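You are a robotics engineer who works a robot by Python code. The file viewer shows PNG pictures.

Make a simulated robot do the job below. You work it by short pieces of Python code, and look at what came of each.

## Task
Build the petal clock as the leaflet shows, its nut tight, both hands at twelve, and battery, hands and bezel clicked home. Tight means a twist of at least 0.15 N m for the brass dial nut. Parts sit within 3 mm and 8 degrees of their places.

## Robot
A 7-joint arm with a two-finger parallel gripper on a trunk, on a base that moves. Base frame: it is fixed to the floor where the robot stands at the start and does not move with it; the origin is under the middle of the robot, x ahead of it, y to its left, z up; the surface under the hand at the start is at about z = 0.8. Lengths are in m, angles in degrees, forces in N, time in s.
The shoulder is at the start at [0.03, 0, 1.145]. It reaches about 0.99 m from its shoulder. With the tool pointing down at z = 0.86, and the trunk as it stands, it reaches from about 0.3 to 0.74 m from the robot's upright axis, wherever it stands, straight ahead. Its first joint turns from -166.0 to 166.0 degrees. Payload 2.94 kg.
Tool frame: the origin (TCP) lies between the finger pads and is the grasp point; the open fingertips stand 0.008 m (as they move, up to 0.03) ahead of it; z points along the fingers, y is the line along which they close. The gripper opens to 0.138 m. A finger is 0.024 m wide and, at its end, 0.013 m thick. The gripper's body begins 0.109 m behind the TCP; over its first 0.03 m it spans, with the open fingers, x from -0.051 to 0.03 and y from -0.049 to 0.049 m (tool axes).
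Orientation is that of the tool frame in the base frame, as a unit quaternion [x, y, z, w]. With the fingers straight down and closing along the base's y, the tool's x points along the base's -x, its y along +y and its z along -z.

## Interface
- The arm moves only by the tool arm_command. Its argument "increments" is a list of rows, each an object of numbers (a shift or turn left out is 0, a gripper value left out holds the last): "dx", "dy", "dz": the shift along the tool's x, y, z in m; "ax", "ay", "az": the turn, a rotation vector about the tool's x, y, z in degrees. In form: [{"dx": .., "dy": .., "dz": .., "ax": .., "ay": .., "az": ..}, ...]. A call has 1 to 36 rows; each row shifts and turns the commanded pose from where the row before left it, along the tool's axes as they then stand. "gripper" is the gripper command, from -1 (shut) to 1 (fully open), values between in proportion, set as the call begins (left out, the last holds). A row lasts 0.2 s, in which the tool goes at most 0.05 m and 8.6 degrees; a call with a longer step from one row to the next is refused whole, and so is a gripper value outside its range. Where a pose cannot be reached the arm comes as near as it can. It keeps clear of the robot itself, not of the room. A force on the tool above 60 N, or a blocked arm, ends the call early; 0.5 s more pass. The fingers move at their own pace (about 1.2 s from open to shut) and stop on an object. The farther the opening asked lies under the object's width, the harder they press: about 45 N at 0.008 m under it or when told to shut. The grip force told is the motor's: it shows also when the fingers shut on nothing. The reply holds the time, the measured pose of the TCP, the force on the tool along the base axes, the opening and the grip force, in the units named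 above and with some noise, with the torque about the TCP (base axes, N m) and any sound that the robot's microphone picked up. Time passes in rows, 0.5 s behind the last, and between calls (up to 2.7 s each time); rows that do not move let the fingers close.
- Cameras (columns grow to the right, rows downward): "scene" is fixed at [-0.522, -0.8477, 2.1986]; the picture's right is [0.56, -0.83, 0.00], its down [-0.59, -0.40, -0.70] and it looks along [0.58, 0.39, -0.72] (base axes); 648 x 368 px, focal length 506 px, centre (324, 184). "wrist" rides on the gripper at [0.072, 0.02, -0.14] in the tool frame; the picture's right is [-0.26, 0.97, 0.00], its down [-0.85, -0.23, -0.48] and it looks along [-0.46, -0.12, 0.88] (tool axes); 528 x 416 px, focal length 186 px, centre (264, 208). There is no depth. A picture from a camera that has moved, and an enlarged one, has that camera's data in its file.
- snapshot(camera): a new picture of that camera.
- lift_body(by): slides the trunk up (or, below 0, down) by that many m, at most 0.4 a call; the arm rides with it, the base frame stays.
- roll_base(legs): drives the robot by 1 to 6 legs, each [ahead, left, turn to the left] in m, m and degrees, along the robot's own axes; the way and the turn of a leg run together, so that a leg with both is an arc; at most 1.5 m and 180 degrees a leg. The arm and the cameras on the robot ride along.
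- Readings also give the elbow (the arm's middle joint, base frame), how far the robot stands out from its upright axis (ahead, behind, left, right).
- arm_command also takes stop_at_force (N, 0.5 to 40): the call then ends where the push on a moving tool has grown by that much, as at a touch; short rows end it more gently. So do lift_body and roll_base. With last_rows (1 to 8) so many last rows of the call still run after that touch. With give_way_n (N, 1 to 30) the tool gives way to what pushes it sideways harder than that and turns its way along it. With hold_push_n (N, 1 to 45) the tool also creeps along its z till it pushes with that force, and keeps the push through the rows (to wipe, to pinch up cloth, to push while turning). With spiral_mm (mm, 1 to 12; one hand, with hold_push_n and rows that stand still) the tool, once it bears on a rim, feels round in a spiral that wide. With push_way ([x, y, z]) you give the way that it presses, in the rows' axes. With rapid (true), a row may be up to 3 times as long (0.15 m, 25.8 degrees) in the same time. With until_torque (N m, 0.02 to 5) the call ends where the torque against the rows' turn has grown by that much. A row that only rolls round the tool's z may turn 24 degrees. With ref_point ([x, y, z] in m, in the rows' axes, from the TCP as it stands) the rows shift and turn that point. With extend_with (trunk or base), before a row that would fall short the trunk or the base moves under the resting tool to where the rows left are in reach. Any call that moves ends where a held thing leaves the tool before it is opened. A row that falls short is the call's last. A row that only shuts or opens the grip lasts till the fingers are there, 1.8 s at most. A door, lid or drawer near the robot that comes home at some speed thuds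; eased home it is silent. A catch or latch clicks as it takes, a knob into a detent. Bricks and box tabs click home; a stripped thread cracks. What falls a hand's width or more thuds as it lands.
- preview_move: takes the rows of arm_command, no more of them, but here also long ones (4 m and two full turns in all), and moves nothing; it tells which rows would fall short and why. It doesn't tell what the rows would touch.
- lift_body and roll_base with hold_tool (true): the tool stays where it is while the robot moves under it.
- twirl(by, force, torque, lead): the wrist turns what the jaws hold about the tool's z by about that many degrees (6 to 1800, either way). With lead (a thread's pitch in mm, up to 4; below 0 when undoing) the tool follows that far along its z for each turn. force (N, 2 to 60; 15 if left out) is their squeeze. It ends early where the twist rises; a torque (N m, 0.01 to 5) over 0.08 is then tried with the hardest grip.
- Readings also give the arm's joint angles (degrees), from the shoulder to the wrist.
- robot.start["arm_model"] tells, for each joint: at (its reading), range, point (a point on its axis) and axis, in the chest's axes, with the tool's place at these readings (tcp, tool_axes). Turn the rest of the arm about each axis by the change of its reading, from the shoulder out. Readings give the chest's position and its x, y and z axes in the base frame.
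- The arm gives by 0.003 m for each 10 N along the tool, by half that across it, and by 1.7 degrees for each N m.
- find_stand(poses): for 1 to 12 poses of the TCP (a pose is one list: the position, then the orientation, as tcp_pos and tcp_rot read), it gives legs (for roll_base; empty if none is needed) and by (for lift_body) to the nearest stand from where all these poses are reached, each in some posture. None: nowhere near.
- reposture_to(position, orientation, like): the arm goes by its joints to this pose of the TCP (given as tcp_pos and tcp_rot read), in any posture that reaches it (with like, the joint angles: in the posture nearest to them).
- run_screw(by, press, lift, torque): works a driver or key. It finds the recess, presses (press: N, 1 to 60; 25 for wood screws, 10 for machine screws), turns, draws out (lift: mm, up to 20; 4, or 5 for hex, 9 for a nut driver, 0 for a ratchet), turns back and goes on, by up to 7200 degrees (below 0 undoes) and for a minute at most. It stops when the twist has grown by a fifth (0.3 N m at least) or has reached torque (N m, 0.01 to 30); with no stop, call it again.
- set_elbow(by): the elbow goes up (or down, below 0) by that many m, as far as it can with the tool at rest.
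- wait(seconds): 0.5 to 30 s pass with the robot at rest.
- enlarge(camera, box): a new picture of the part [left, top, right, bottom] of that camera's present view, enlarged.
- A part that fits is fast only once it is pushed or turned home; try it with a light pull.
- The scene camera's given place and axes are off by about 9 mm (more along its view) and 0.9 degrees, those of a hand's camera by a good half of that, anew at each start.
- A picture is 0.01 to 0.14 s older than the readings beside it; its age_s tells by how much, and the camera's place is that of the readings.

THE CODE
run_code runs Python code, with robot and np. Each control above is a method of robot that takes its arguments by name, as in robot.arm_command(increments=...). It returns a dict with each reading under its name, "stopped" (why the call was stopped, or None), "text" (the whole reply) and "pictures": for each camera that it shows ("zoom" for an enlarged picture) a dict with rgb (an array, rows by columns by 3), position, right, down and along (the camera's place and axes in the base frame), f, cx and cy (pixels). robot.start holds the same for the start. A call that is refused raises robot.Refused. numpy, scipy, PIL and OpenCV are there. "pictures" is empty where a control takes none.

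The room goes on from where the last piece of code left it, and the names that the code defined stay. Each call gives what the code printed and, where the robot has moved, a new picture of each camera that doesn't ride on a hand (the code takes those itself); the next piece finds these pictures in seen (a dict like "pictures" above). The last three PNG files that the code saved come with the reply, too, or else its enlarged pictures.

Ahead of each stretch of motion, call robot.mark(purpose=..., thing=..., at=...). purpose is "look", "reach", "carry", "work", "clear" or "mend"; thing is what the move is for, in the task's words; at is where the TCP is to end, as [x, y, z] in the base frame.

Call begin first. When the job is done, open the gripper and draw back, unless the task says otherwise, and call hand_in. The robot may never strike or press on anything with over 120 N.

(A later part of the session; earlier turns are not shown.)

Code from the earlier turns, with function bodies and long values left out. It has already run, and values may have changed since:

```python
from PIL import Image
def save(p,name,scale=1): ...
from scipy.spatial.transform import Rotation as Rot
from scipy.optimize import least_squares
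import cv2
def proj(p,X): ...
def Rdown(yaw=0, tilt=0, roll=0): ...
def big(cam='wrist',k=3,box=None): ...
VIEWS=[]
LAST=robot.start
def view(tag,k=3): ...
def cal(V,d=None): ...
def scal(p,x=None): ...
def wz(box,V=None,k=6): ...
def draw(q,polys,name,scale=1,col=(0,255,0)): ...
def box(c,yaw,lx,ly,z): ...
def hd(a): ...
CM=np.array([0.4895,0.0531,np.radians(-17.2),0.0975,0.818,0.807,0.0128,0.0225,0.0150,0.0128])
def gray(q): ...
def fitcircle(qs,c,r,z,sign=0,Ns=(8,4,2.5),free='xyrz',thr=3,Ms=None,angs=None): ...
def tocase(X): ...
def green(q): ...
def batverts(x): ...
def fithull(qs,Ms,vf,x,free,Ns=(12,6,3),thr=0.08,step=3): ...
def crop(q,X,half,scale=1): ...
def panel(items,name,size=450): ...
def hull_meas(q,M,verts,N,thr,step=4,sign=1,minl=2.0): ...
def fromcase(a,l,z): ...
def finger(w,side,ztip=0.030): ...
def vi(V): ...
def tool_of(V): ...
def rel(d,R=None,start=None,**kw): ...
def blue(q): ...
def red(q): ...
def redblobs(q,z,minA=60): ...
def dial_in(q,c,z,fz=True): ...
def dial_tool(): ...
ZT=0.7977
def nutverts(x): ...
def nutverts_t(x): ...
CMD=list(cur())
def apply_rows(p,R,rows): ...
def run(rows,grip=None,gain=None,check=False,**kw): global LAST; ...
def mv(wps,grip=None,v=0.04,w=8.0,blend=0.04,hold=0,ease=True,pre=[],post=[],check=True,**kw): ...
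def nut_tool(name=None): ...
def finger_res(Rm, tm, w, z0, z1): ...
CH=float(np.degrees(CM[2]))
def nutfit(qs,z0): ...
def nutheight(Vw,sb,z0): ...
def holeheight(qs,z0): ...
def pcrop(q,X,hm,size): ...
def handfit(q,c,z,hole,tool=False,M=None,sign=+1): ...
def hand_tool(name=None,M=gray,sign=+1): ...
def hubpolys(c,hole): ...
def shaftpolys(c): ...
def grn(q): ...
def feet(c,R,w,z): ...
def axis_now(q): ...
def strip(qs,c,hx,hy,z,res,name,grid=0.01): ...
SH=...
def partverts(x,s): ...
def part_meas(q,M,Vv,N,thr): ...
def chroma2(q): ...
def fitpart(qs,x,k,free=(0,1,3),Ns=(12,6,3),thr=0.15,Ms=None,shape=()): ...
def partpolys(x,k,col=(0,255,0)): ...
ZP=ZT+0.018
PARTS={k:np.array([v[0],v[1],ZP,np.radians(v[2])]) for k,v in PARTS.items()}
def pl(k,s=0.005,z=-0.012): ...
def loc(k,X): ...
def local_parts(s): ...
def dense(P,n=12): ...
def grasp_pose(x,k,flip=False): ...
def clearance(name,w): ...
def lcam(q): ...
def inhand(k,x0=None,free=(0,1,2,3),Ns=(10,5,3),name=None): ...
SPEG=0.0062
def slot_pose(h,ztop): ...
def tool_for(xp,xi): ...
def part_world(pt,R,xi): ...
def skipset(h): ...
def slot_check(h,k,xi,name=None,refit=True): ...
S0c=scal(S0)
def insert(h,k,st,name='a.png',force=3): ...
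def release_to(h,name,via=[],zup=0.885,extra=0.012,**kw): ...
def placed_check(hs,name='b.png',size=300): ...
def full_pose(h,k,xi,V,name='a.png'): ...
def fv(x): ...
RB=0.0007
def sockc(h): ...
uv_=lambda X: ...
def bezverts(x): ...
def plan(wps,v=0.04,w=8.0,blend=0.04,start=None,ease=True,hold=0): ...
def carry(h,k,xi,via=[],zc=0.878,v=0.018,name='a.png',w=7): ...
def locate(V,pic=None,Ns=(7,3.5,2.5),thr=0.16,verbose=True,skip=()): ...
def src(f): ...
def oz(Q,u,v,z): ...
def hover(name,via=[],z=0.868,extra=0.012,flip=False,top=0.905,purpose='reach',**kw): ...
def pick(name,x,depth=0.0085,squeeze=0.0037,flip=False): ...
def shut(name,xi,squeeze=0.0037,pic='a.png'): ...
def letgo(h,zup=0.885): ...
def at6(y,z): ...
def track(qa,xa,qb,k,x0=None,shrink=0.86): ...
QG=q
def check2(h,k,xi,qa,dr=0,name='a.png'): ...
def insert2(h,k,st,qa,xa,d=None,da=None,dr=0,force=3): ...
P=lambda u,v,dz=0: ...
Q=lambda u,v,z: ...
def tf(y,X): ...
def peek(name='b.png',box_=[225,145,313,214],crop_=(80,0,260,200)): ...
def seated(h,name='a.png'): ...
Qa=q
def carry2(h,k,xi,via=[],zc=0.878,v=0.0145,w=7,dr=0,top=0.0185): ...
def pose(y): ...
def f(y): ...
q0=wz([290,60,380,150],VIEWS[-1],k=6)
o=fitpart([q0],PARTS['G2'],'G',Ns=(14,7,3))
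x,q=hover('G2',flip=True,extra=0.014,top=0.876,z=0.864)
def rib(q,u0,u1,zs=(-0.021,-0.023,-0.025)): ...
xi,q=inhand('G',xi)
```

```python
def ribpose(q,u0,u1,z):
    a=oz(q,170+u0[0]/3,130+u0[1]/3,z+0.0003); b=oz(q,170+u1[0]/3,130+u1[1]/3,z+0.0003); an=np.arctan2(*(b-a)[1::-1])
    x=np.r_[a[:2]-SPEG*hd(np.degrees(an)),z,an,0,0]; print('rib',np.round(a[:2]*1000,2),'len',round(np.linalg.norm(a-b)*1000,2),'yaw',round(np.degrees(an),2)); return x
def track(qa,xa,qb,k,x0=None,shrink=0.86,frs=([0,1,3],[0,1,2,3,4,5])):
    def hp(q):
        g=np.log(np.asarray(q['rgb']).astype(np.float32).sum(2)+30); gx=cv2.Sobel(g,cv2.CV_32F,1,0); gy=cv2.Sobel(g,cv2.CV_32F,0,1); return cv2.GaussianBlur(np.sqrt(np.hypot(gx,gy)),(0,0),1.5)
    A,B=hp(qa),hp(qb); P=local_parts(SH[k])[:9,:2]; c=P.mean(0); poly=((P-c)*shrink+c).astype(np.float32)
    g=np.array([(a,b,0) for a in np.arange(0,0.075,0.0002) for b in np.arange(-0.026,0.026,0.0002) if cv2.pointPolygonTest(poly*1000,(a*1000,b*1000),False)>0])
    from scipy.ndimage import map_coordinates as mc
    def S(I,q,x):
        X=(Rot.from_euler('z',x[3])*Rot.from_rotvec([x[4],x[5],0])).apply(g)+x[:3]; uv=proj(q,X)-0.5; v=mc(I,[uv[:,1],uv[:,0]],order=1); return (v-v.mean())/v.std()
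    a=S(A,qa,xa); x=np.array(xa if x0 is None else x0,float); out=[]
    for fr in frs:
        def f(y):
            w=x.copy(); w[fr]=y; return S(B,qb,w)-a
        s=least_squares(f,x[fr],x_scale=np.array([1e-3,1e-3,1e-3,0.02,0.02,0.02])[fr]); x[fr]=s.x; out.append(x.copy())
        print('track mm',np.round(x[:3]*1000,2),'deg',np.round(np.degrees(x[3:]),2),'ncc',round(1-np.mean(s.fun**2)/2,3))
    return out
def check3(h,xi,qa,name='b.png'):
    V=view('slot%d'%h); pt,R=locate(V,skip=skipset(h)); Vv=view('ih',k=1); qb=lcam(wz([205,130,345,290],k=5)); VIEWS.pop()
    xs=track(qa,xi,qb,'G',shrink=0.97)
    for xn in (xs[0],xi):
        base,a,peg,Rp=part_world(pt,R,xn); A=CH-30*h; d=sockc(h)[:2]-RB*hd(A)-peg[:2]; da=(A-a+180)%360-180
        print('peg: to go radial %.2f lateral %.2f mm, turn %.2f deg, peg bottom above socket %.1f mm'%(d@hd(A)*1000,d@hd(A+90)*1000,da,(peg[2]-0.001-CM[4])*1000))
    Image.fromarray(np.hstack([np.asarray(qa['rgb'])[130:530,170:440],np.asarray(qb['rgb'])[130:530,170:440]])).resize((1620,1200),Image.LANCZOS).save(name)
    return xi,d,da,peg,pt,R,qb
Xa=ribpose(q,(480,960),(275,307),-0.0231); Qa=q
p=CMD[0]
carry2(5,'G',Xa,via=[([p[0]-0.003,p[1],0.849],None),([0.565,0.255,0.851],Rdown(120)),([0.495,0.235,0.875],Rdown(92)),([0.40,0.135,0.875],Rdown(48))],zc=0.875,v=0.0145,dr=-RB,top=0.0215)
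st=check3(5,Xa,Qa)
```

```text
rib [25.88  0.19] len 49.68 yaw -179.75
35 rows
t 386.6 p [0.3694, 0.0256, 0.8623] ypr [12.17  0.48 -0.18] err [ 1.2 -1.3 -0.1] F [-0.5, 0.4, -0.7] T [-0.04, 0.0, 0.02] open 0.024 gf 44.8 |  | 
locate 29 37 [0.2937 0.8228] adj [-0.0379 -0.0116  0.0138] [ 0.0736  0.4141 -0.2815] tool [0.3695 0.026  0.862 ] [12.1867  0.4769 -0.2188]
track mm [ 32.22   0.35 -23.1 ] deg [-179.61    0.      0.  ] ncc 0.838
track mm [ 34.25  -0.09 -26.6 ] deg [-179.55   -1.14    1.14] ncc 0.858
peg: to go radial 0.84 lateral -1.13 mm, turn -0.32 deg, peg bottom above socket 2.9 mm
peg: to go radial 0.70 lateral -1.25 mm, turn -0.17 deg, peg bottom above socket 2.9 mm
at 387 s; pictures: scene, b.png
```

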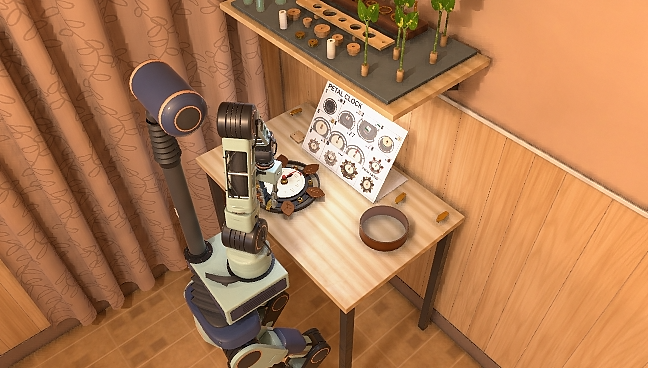

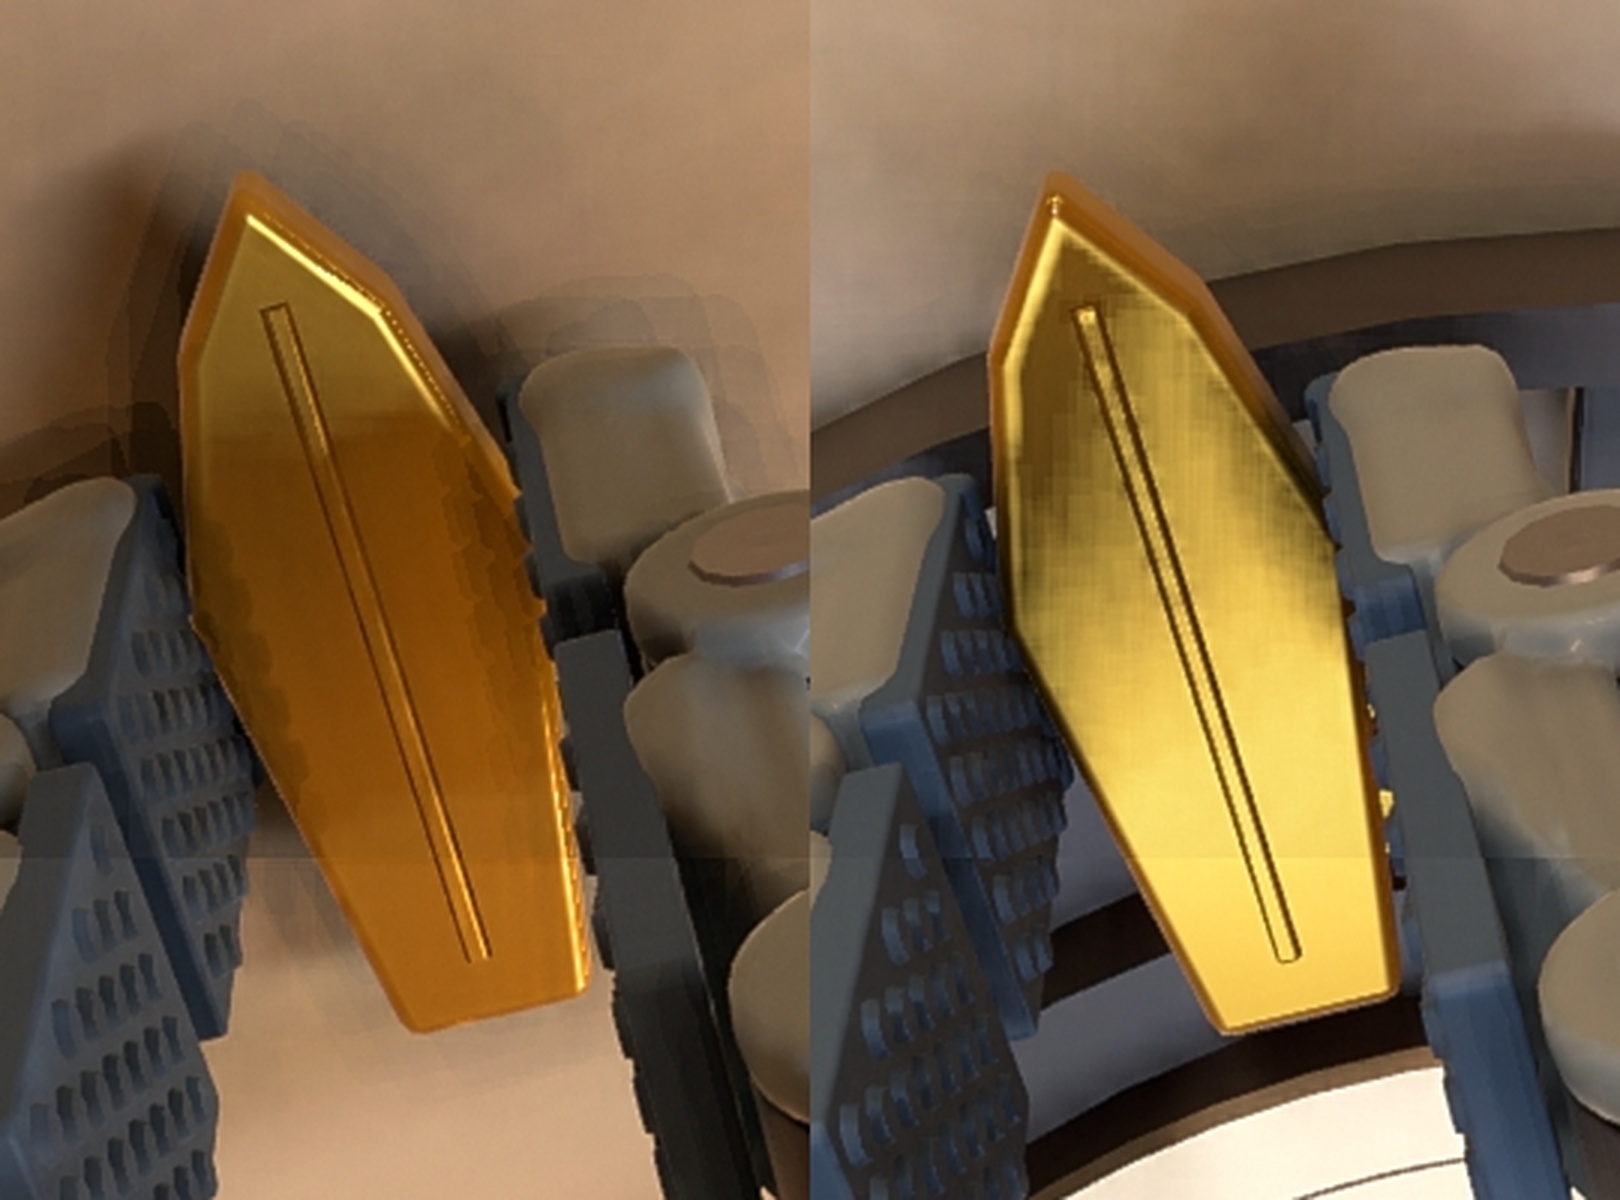

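```python
h=5; A=CH-150; xi,d,da,peg,pt,R,qb=st
u=proj(S0c,sockc(5)); sb=scal(big('scene',6,[*(u-15),*(u+15)]))
base,a,peg,Rp=part_world(pt,R,Xa); Vv=Rp.apply(local_parts(SH['G']))+base
c0=np.r_[sockc(5)[:2]-RB*hd(A),CM[4]]
pol=[Vv[:9],(Vv[22:],(0,255,255)),(box(c0,A,0.0137,0.0157,CM[4]),(255,0,255))]
qw=wz([215,130,345,300],k=5)
panel([(sb,c0+[0,0,0.008],0.03,pol),(sb,c0+[0,0,0.008],0.03,[]),(qw,c0,0.025,pol)],'a.png',600)
V=VIEWS[-1]; qv=cal(V); draw(qv,[(box(np.r_[sockc(j)[:2]-RB*hd(CH-30*j),CM[4]],CH-30*j,0.0137,0.0157,CM[4]),(0,255,0)) for j in (1,3,9,11)],'c.png',0.8)
```

```text
at 387 s; pictures: a.png, c.png
```

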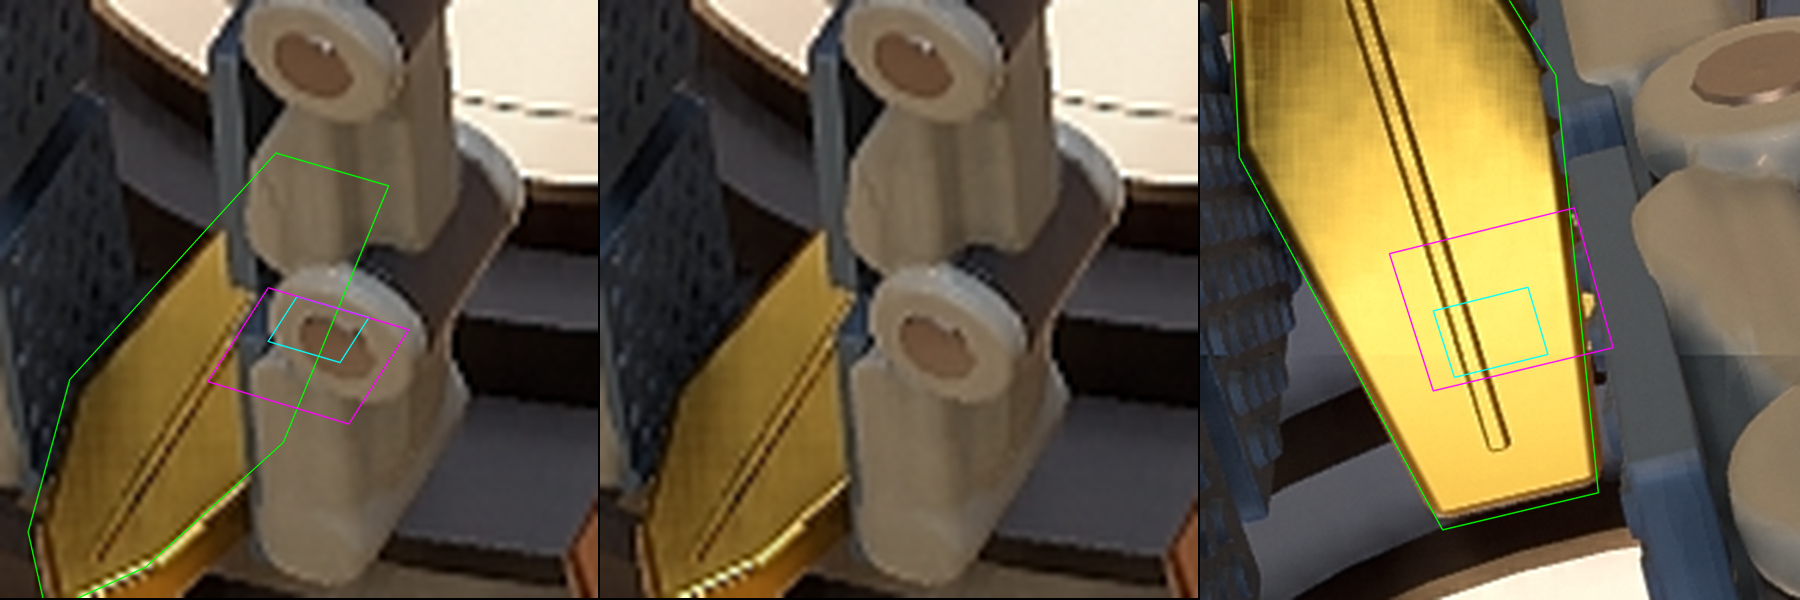

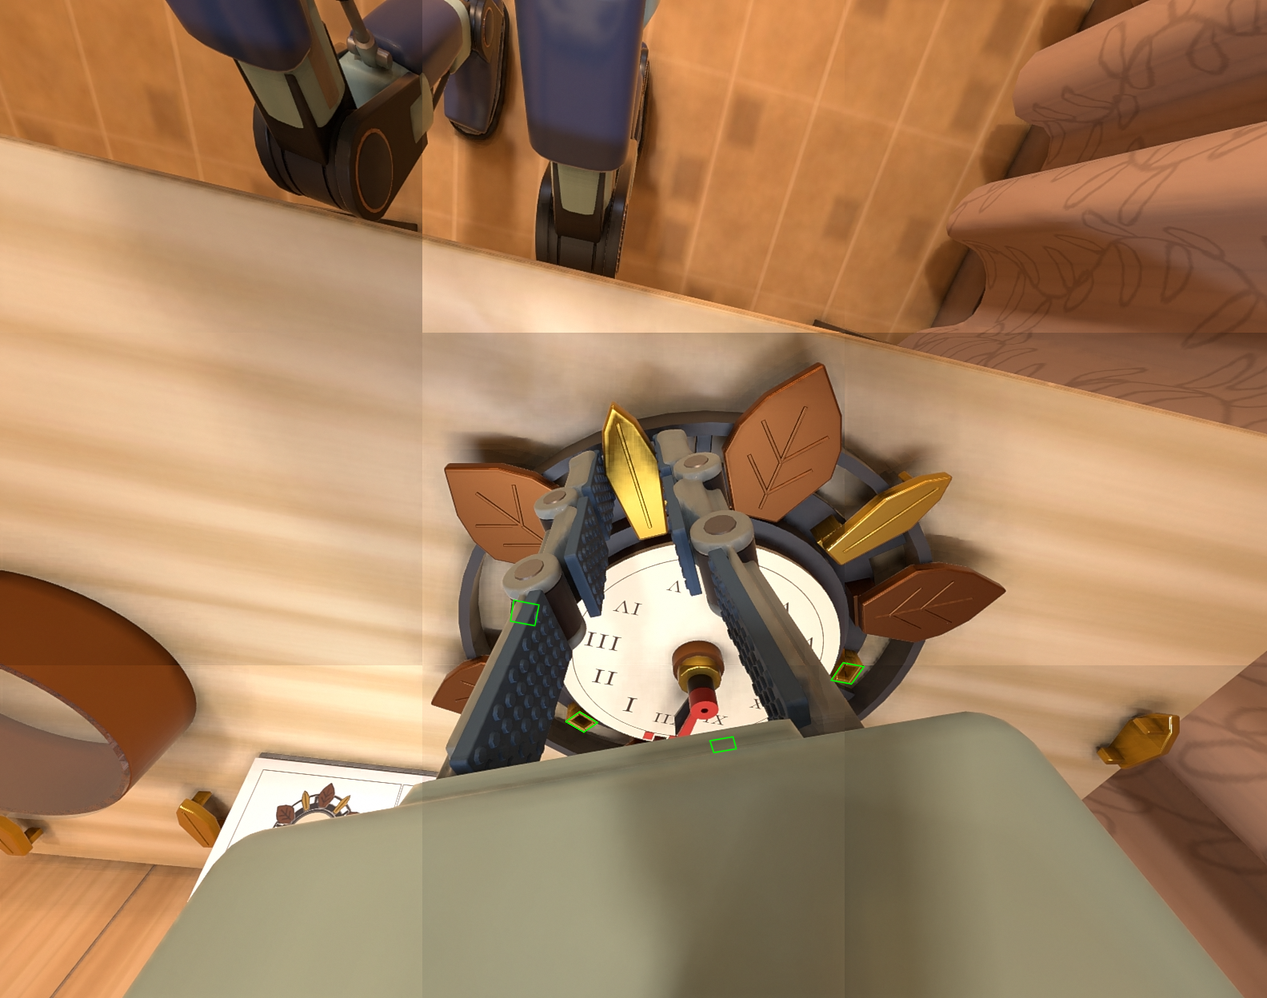

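```python
def insert3(h,st,qa,d=None,da=None,force=2.5,level=True):
    xi,d0,da0,peg,pt,R,_=st; A=CH-30*h
    d=d0 if d is None else (d[0]*hd(A)+d[1]*hd(A+90))/1000; da=da0 if da is None else da
    p,Rc_=CMD; Rn_=Rot.from_euler('z',da*0.9,degrees=True)*Rc_
    arm=peg[:2]-pt[:2]; sw=np.radians(da*0.9)*np.array([-arm[1],arm[0]]); dd=d*0.9-sw; gap=peg[2]-0.001-CM[4]
    robot.mark(purpose='carry',thing='gold petal',at=[p[0]+dd[0],p[1]+dd[1],0.85])
    r=mv([(p+np.r_[dd,-max(0.0005,gap-0.0015)],Rn_),(p+np.r_[dd,-(gap+0.013)],Rn_)],v=0.0015,w=1,blend=0,ease=False,stop_at_force=force,gain=0)
    F=np.array(r['ft_force']); print('force radial %.1f lateral %.1f'%(F[:2]@hd(A),F[:2]@hd(A+90)))
    return check3(h,xi,qa)
st=insert3(5,st,Qa,d=(0.7,-1.2))
```

```text
t 389.3 p [0.3675, 0.0264, 0.848] ypr [12.06  0.    0.  ] err [-0.2 -1.1  0. ] F [0.2, 0.5, 0.0] T [0.03, -0.06, 0.04] open 0.024 gf 44.0 | stopped in row 11: the force on the tool changed by as much  | 
force radial -0.3 lateral -0.4
locate 28 30 [0.436  1.2391] adj [-0.0406 -0.0171 -0.0133] [ 0.4393 -0.1535  0.7253] tool [0.3679 0.0262 0.8487] [12.0467 -0.0082 -0.0433]
track mm [ 32.25   0.35 -23.1 ] deg [-179.6    0.     0. ] ncc 0.844
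track mm [ 34.14   0.03 -26.36] deg [-179.44   -1.23    1.01] ncc 0.857
peg: to go radial -0.24 lateral -0.52 mm, turn -0.18 deg, peg bottom above socket -10.2 mm
peg: to go radial -0.41 lateral -0.64 mm, turn -0.03 deg, peg bottom above socket -10.2 mm
at 389 s; pictures: scene, b.png
```

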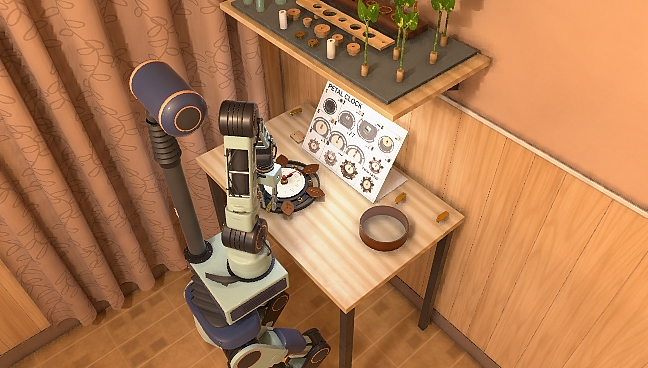

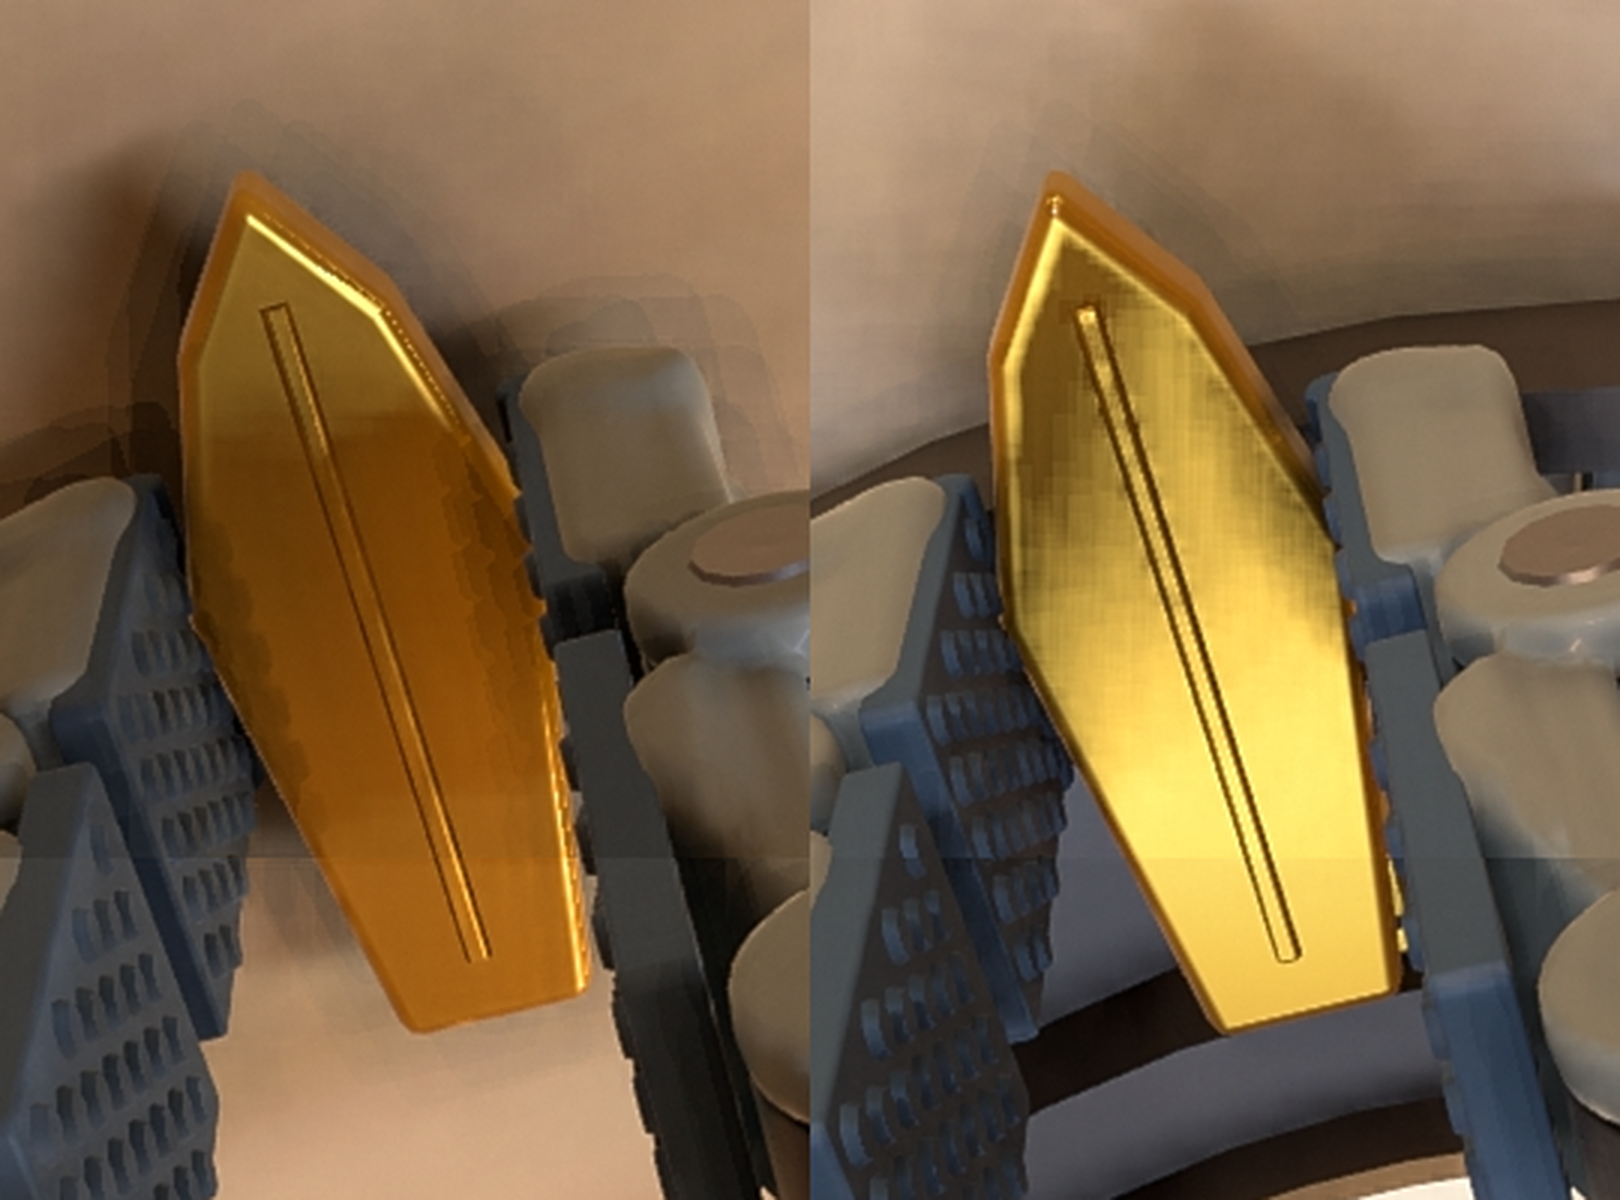

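```python
via=letgo(5)
x,q=hover('G6',via=[([0.37,0.02,0.892],None),([0.56,-0.38,0.905],Rdown(-8))],flip=True,extra=0.014,top=0.895,z=0.865)
draw(q,partpolys(x,'G'),'a.png'); print(LAST['text'].split('joint angles')[1][:60])
V6=view('G6 wide',2); save(V6,'c.png')
placed_check([5,6,7,8],'b.png')
```

```text
t 390.5 p [0.3674, 0.0264, 0.8673] ypr [12.06  0.    0.  ] err [-0.3 -1.1  1.3] F [0.2, -0.1, 0.3] T [-0.01, 0.03, -0.01] open 0.0336 gf 0.1 |  | 
t 394.7 p [0.6704, -0.511, 0.8635] ypr [-12.63  -0.09   0.24] err [-2.  -0.8 -1.5] F [0.8, -0.3, 0.1] T [-0.01, 0.02, -0.03] open 0.0372 gf 0.1 |  | 
G6 seen [ 0.7051 -0.5187] 167.36610427336112 shift [ 0.7549 -1.3268] ([140], 0.53)
: [14.1, 65.6, -8.4, 34.9, 8.0, 79.9, -24.4]
elbow: [0.3875,
Traceback (most recent call last):
  File "code166", line 6, in <module>
    placed_check([5,6,7,8],'b.png')
    ~~~~~~~~~~~~^^^^^^^^^^^^^^^^^^^
  File "code96", line 9, in placed_check
    k='L' if h%2==0 else 'G'; x0=slot_pose(h,0.8238); o=fitpart([sb],x0,k,Ms=[M],Ns=(6,3,2)); A=CH-30*h; d=o[0][:2]-x0[:2]
                                                        ~~~~~~~^^^^^^^^^^^^^^^^^^^^^^^^^^^^^
  File "code89", line 27, in fitpart
    y=least_squares(f,y0,x_scale=0.001).x; e=f(y,True); x[fr]=y[:len(fr)]; s[sf]=y[len(fr):]
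      ~~~~~~~~~~~~~^^^^^^^^^^^^^^^^^^^^
  File "code89", line 25, in f
    w=x.copy(); w[fr]=y[:len(fr)]; t=s.copy(); t[sf]=y[len(fr):]; Vv=partverts(w,t); e=np.concatenate([edge_res(q,Vv,m) for q,m in zip(qs,ms) if len(m)])
                                                                                       ~~~~~~~~~~~~~~^^^^^^^^^^^^^^^^^^^^^^^^^^^^^^^^^^^^^^^^^^^^^^^^^^^^
ValueError: need at least one array to concatenate
at 395 s; pictures: scene, a.png, c.png
```

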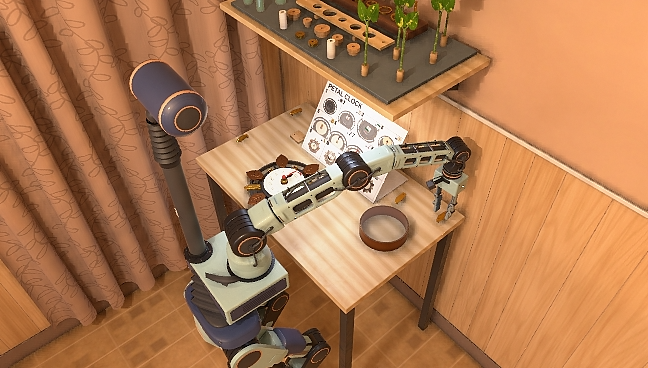

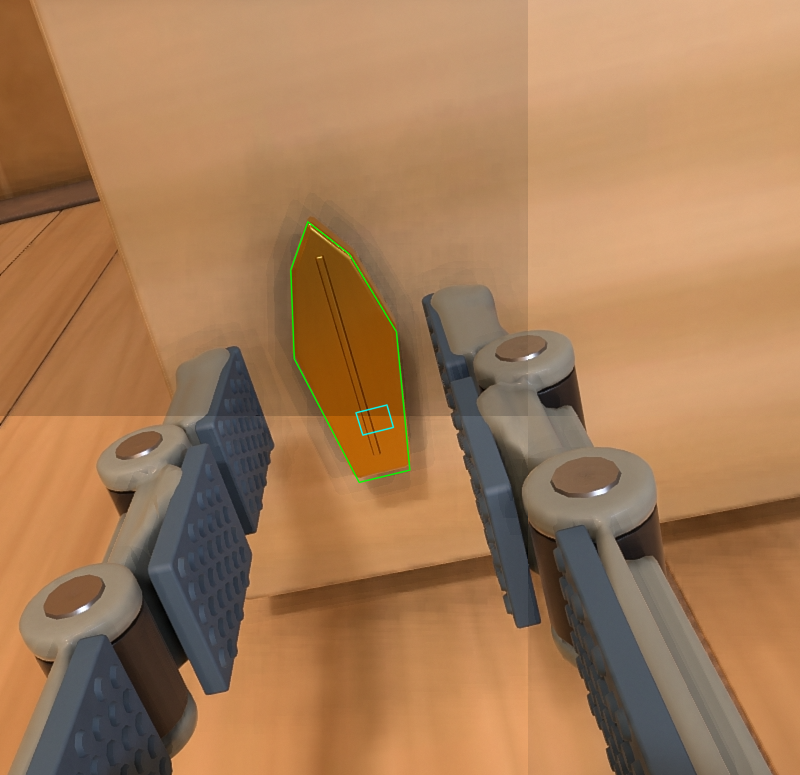

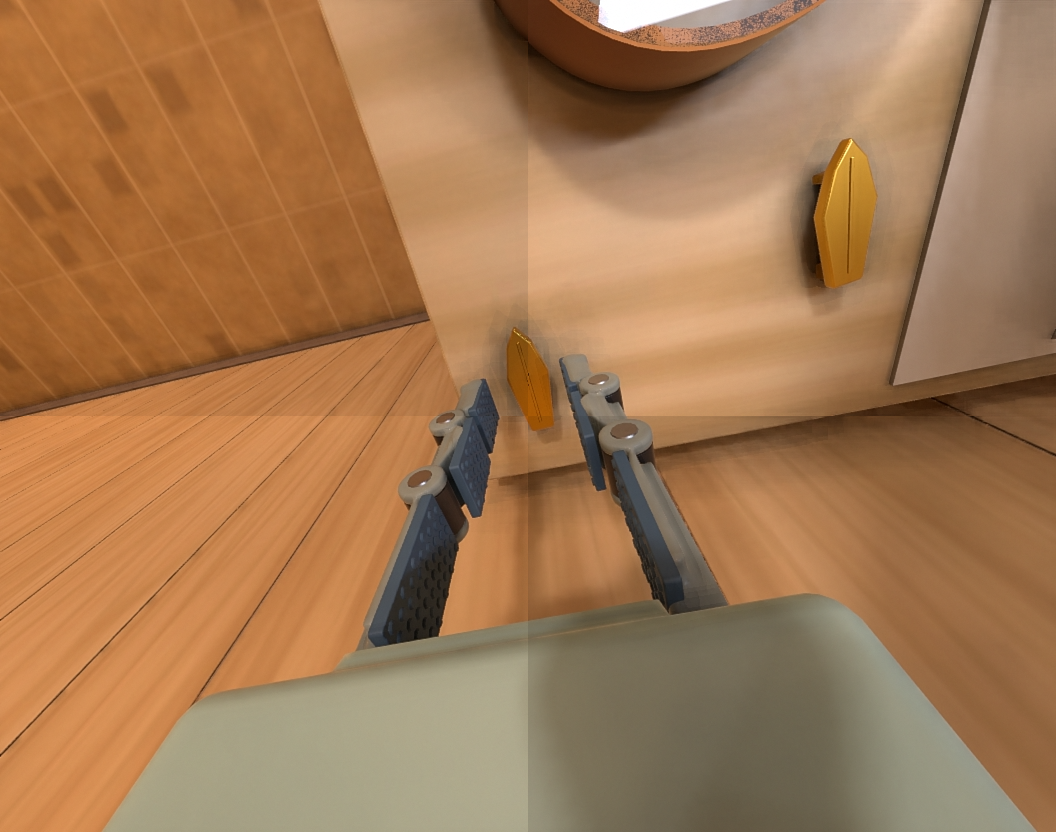

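```python
qv=cal(V6); UDv,VDv=hd(-15),hd(75)
for u,v in ((893,384),(985,0),(1050,357)):
    X=oz(qv,u,v,ZT+0.002); print('stand',X,X[:2]@UDv,X[:2]@VDv)
q5=wz([385,55,473,160],V6,k=6); o=fitpart([q5],PARTS['G5'],'G',Ns=(14,7,3)); print(o[0],np.degrees(o[0][3]),o[2:]); PARTS['G5']=o[0]
c5,_=grasp_pose(PARTS['G5'],'G',True); print('G5 grip u,v',c5@UDv,c5@VDv)
SG6=scal(big('scene',6,[395,130,485,235])); save(SG6,'c.png',1.6)
PARTS['G6']=x.copy()
xi,q=pick('G6',x,depth=0.0075,flip=True)
zk=ZP-LAST['tcp_pos'][2]; print('kinematic z',zk)
if abs(xi[1])<0.004 and abs(zk+0.0238)<0.002:
    r=run([dict(dz=0.0)],grip=0.015); PARTS.pop('G6'); xi,q=inhand('G',xi)
Image.fromarray(np.asarray(q['rgb'])[130:530,170:440]).resize((810,1200),Image.LANCZOS).save('b.png')
```

```text
stand [ 0.7868 -0.3198  0.7997] 0.8427292329216122 -0.10531407169804899
stand [ 0.6206 -0.2795  0.7997] 0.671803563354453 -0.10933834497000586
stand [ 0.8123 -0.2363  0.7997] 0.8457324961048696 -0.018006236244852456
[ 0.7014 -0.3492  0.8157  3.0086] 172.3823778635478 ([166], 0.25)
G5 grip u,v 0.7353611946762936 -0.16002031115302184
t 396.2 p [0.6737, -0.5112, 0.8411] ypr [-12.63  -0.2    0.25] err [0.6 0.4 0.9] F [-0.4, 0.7, -0.2] T [0.0, 0.02, 0.0] open 0.0372 gf 0.1 |  | 
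in hand mm [ 33.2   -0.93 -27.55] deg [179.58   0.     0.  ] ([167], 0.69)
plate top above tips 4.5
kinematic z -0.025399999999999978
t 397.3 p [0.6745, -0.5134, 0.8399] ypr [-12.52   0.1   -0.13] err [ 1.2 -1.9 -0.6] F [-0.1, -1.0, -0.5] T [0.03, 0.02, 0.01] open 0.0242 gf 43.9 |  | mean force: [-0.01, -0.1, 0.1]
in hand mm [ 33.34  -0.03 -26.52] deg [180.54   0.     0.  ] ([153], 0.71)
at 397 s; pictures: scene, c.png, b.png
```

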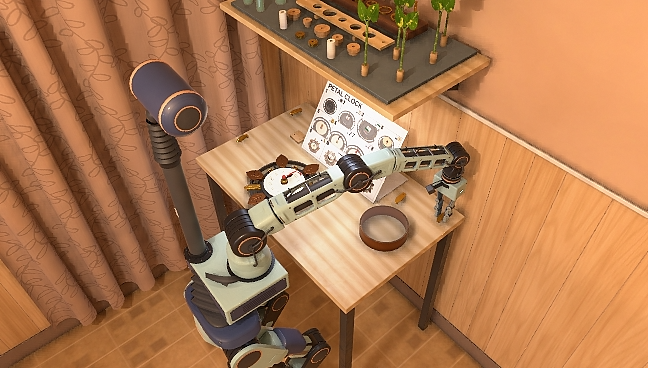

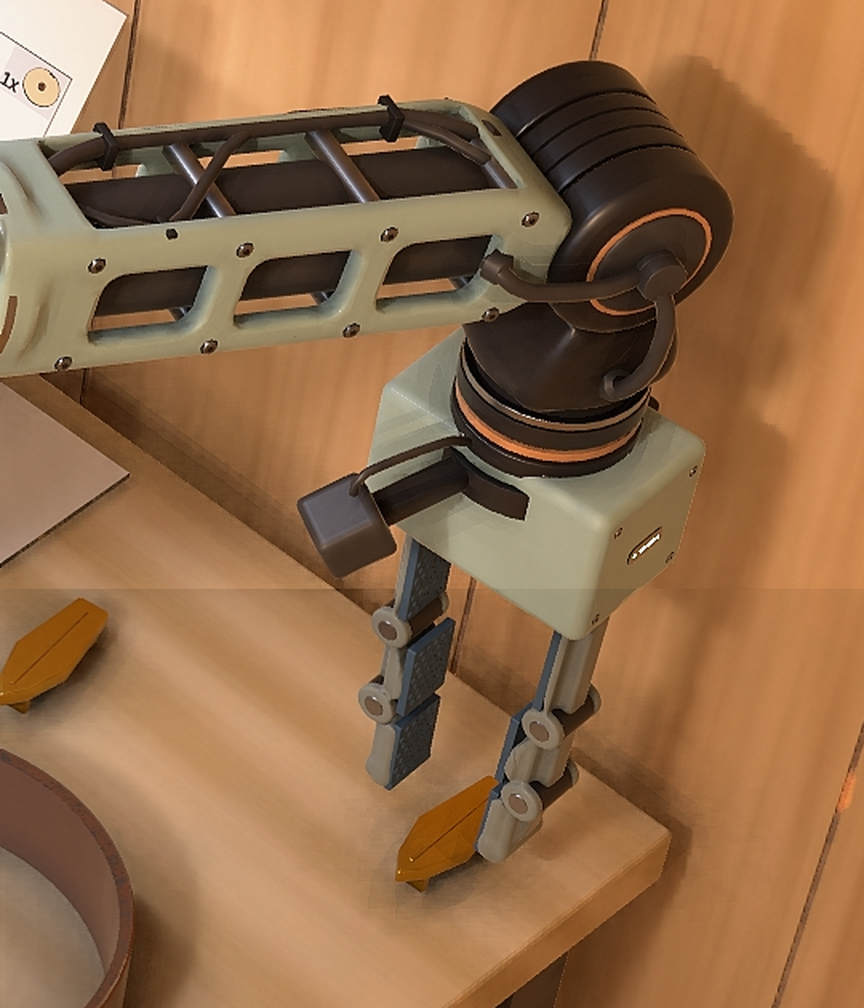

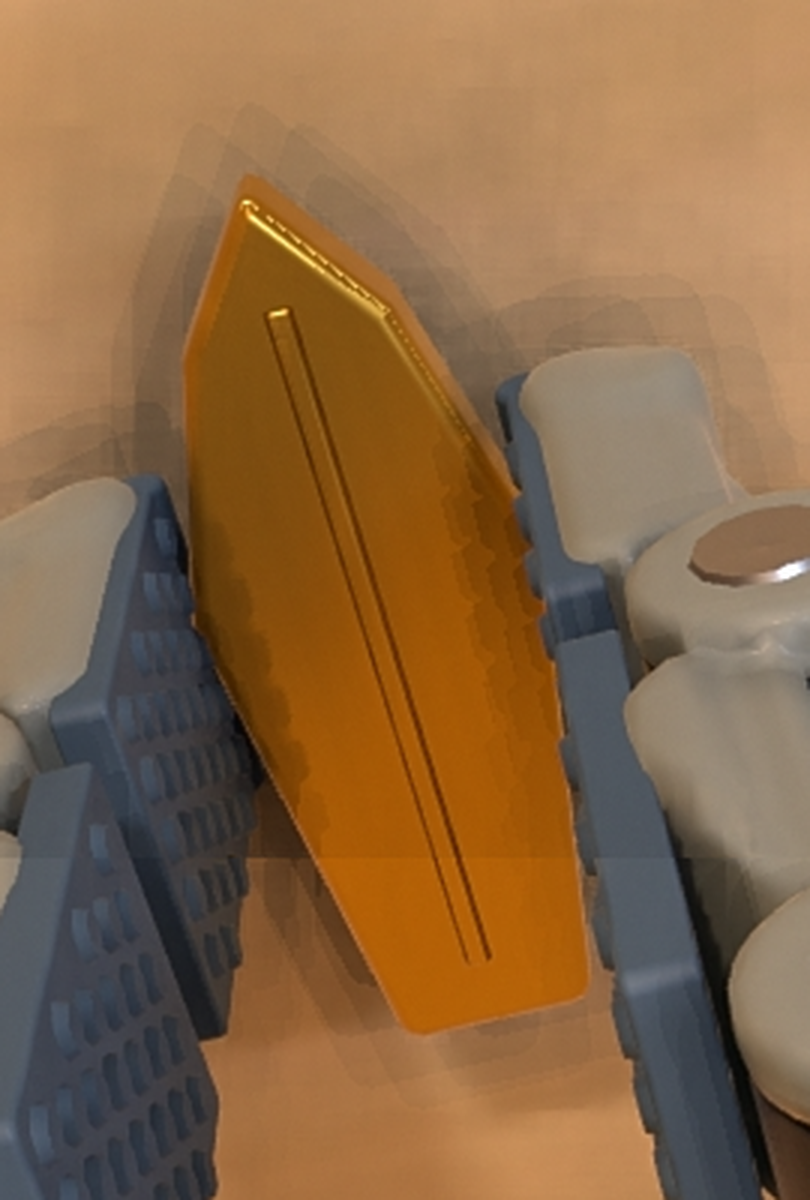

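```python
Xa=ribpose(q,(481,962),(278,311),-0.0233); Qa=q
p=CMD[0]
via=[([p[0]-0.004,p[1]+0.002,0.85],None),([0.618,-0.445,0.897],Rdown(8)),([0.535,-0.29,0.897],Rdown(55)),([0.54,-0.17,0.879],Rdown(92))]
tp,R=tool_for(slot_pose(1,CM[4]+0.0215),Xa)
for v in (0.016,0.017,0.0175,0.018):
    n=len(plan(via+[([tp[0],tp[1],0.875],R),(tp,R)],v,7,0.025,start=tuple(CMD),hold=1,ease='soft'))
    if n<=36: break
print(v,n)
carry2(1,'G',Xa,via=via,zc=0.875,v=v,dr=-RB,top=0.0215)
st=check3(1,Xa,Qa)
```

```text
rib [26.18  0.19] len 49.63 yaw -179.84
0.0175 36
36 rows
t 404.6 p [0.5725, -0.0386, 0.8634] ypr [132.35   0.09   0.21] err [-0.2 -0.2  0.8] F [0.2, 0.4, -1.5] T [-0.01, 0.0, 0.0] open 0.0242 gf 44.2 |  | 
locate 57 36 [0.7708 1.1516] adj [ 0.0398 -0.0325 -0.0012] [-0.2162  0.0258 -0.5169] tool [ 0.5723 -0.0386  0.8629] [132.3531   0.085    0.1588]
track mm [ 32.5    0.29 -23.3 ] deg [-179.71    0.      0.  ] ncc 0.764
track mm [ 34.88  -0.48 -28.1 ] deg [-180.17   -4.86   -0.52] ncc 0.829
peg: to go radial 0.26 lateral 0.71 mm, turn -0.38 deg, peg bottom above socket 3.7 mm
peg: to go radial 0.15 lateral 0.63 mm, turn -0.25 deg, peg bottom above socket 3.7 mm
at 405 s; pictures: scene, b.png
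```

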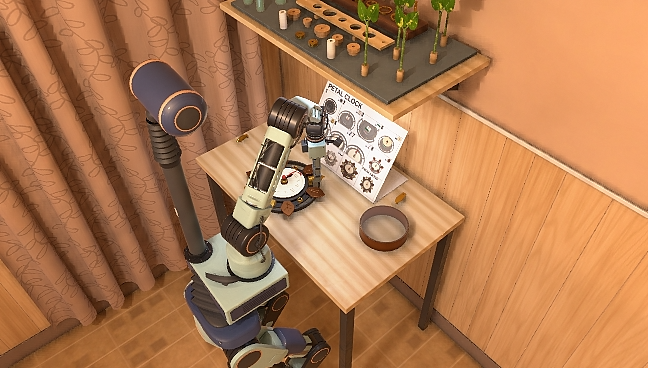

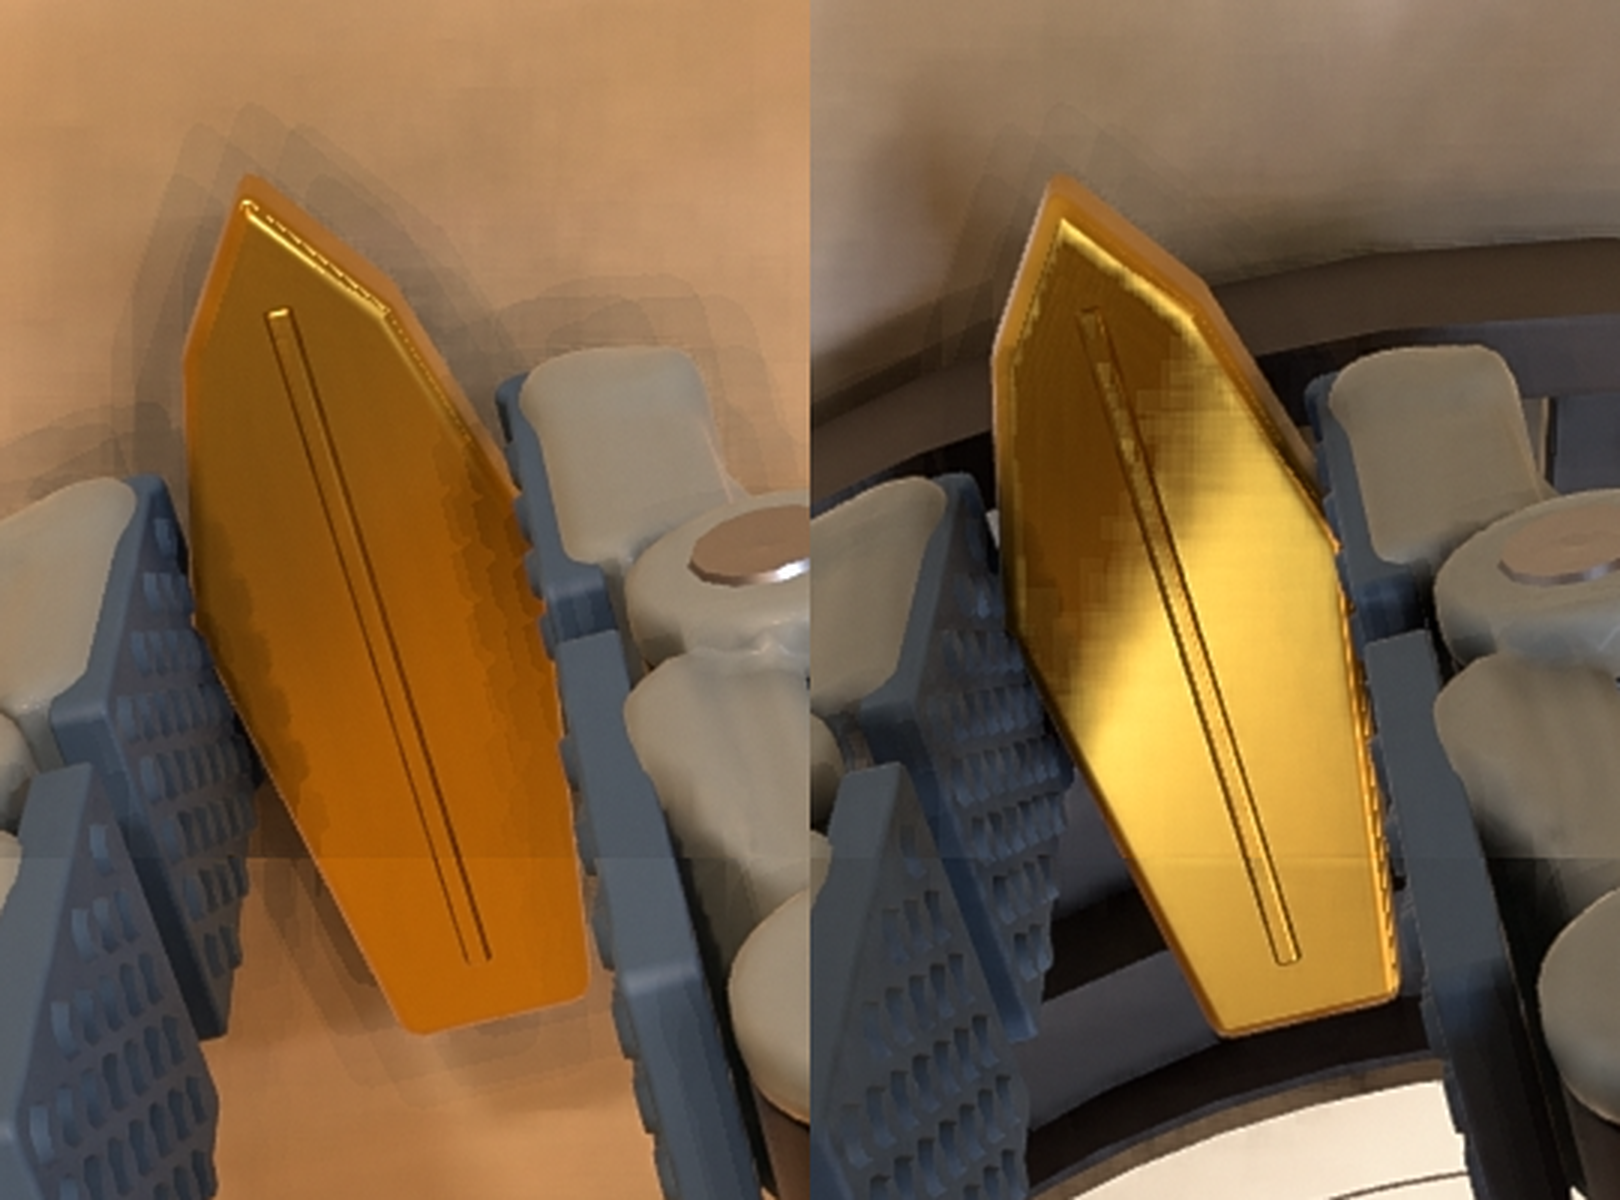

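```python
st=insert3(1,st,Qa,d=(0.15,0.6))
```

```text
t 406.4 p [0.5739, -0.0383, 0.8582] ypr [131.74   0.     0.  ] err [ 0.8 -0.   0. ] F [0.6, -0.4, -0.1] T [0.0, 0.0, 0.02] open 0.0242 gf 43.7 | stopped in row 6: the force on the tool changed by as much a | 
force radial 0.7 lateral 0.2
locate 55 37 [0.6656 1.3915] adj [-0.0164  0.0083 -0.0244] [-0.8191 -0.2788 -1.0448] tool [ 0.5731 -0.0386  0.8572] [131.7133   0.0067   0.0171]
track mm [ 32.69   0.32 -23.3 ] deg [-179.69    0.      0.  ] ncc 0.766
track mm [ 34.68  -0.43 -27.63] deg [-180.18   -5.95   -0.54] ncc 0.822
peg: to go radial -0.03 lateral -0.25 mm, turn 0.24 deg, peg bottom above socket -2.0 mm
peg: to go radial -0.34 lateral -0.35 mm, turn 0.39 deg, peg bottom above socket -2.0 mm
at 406 s; pictures: scene, b.png
```

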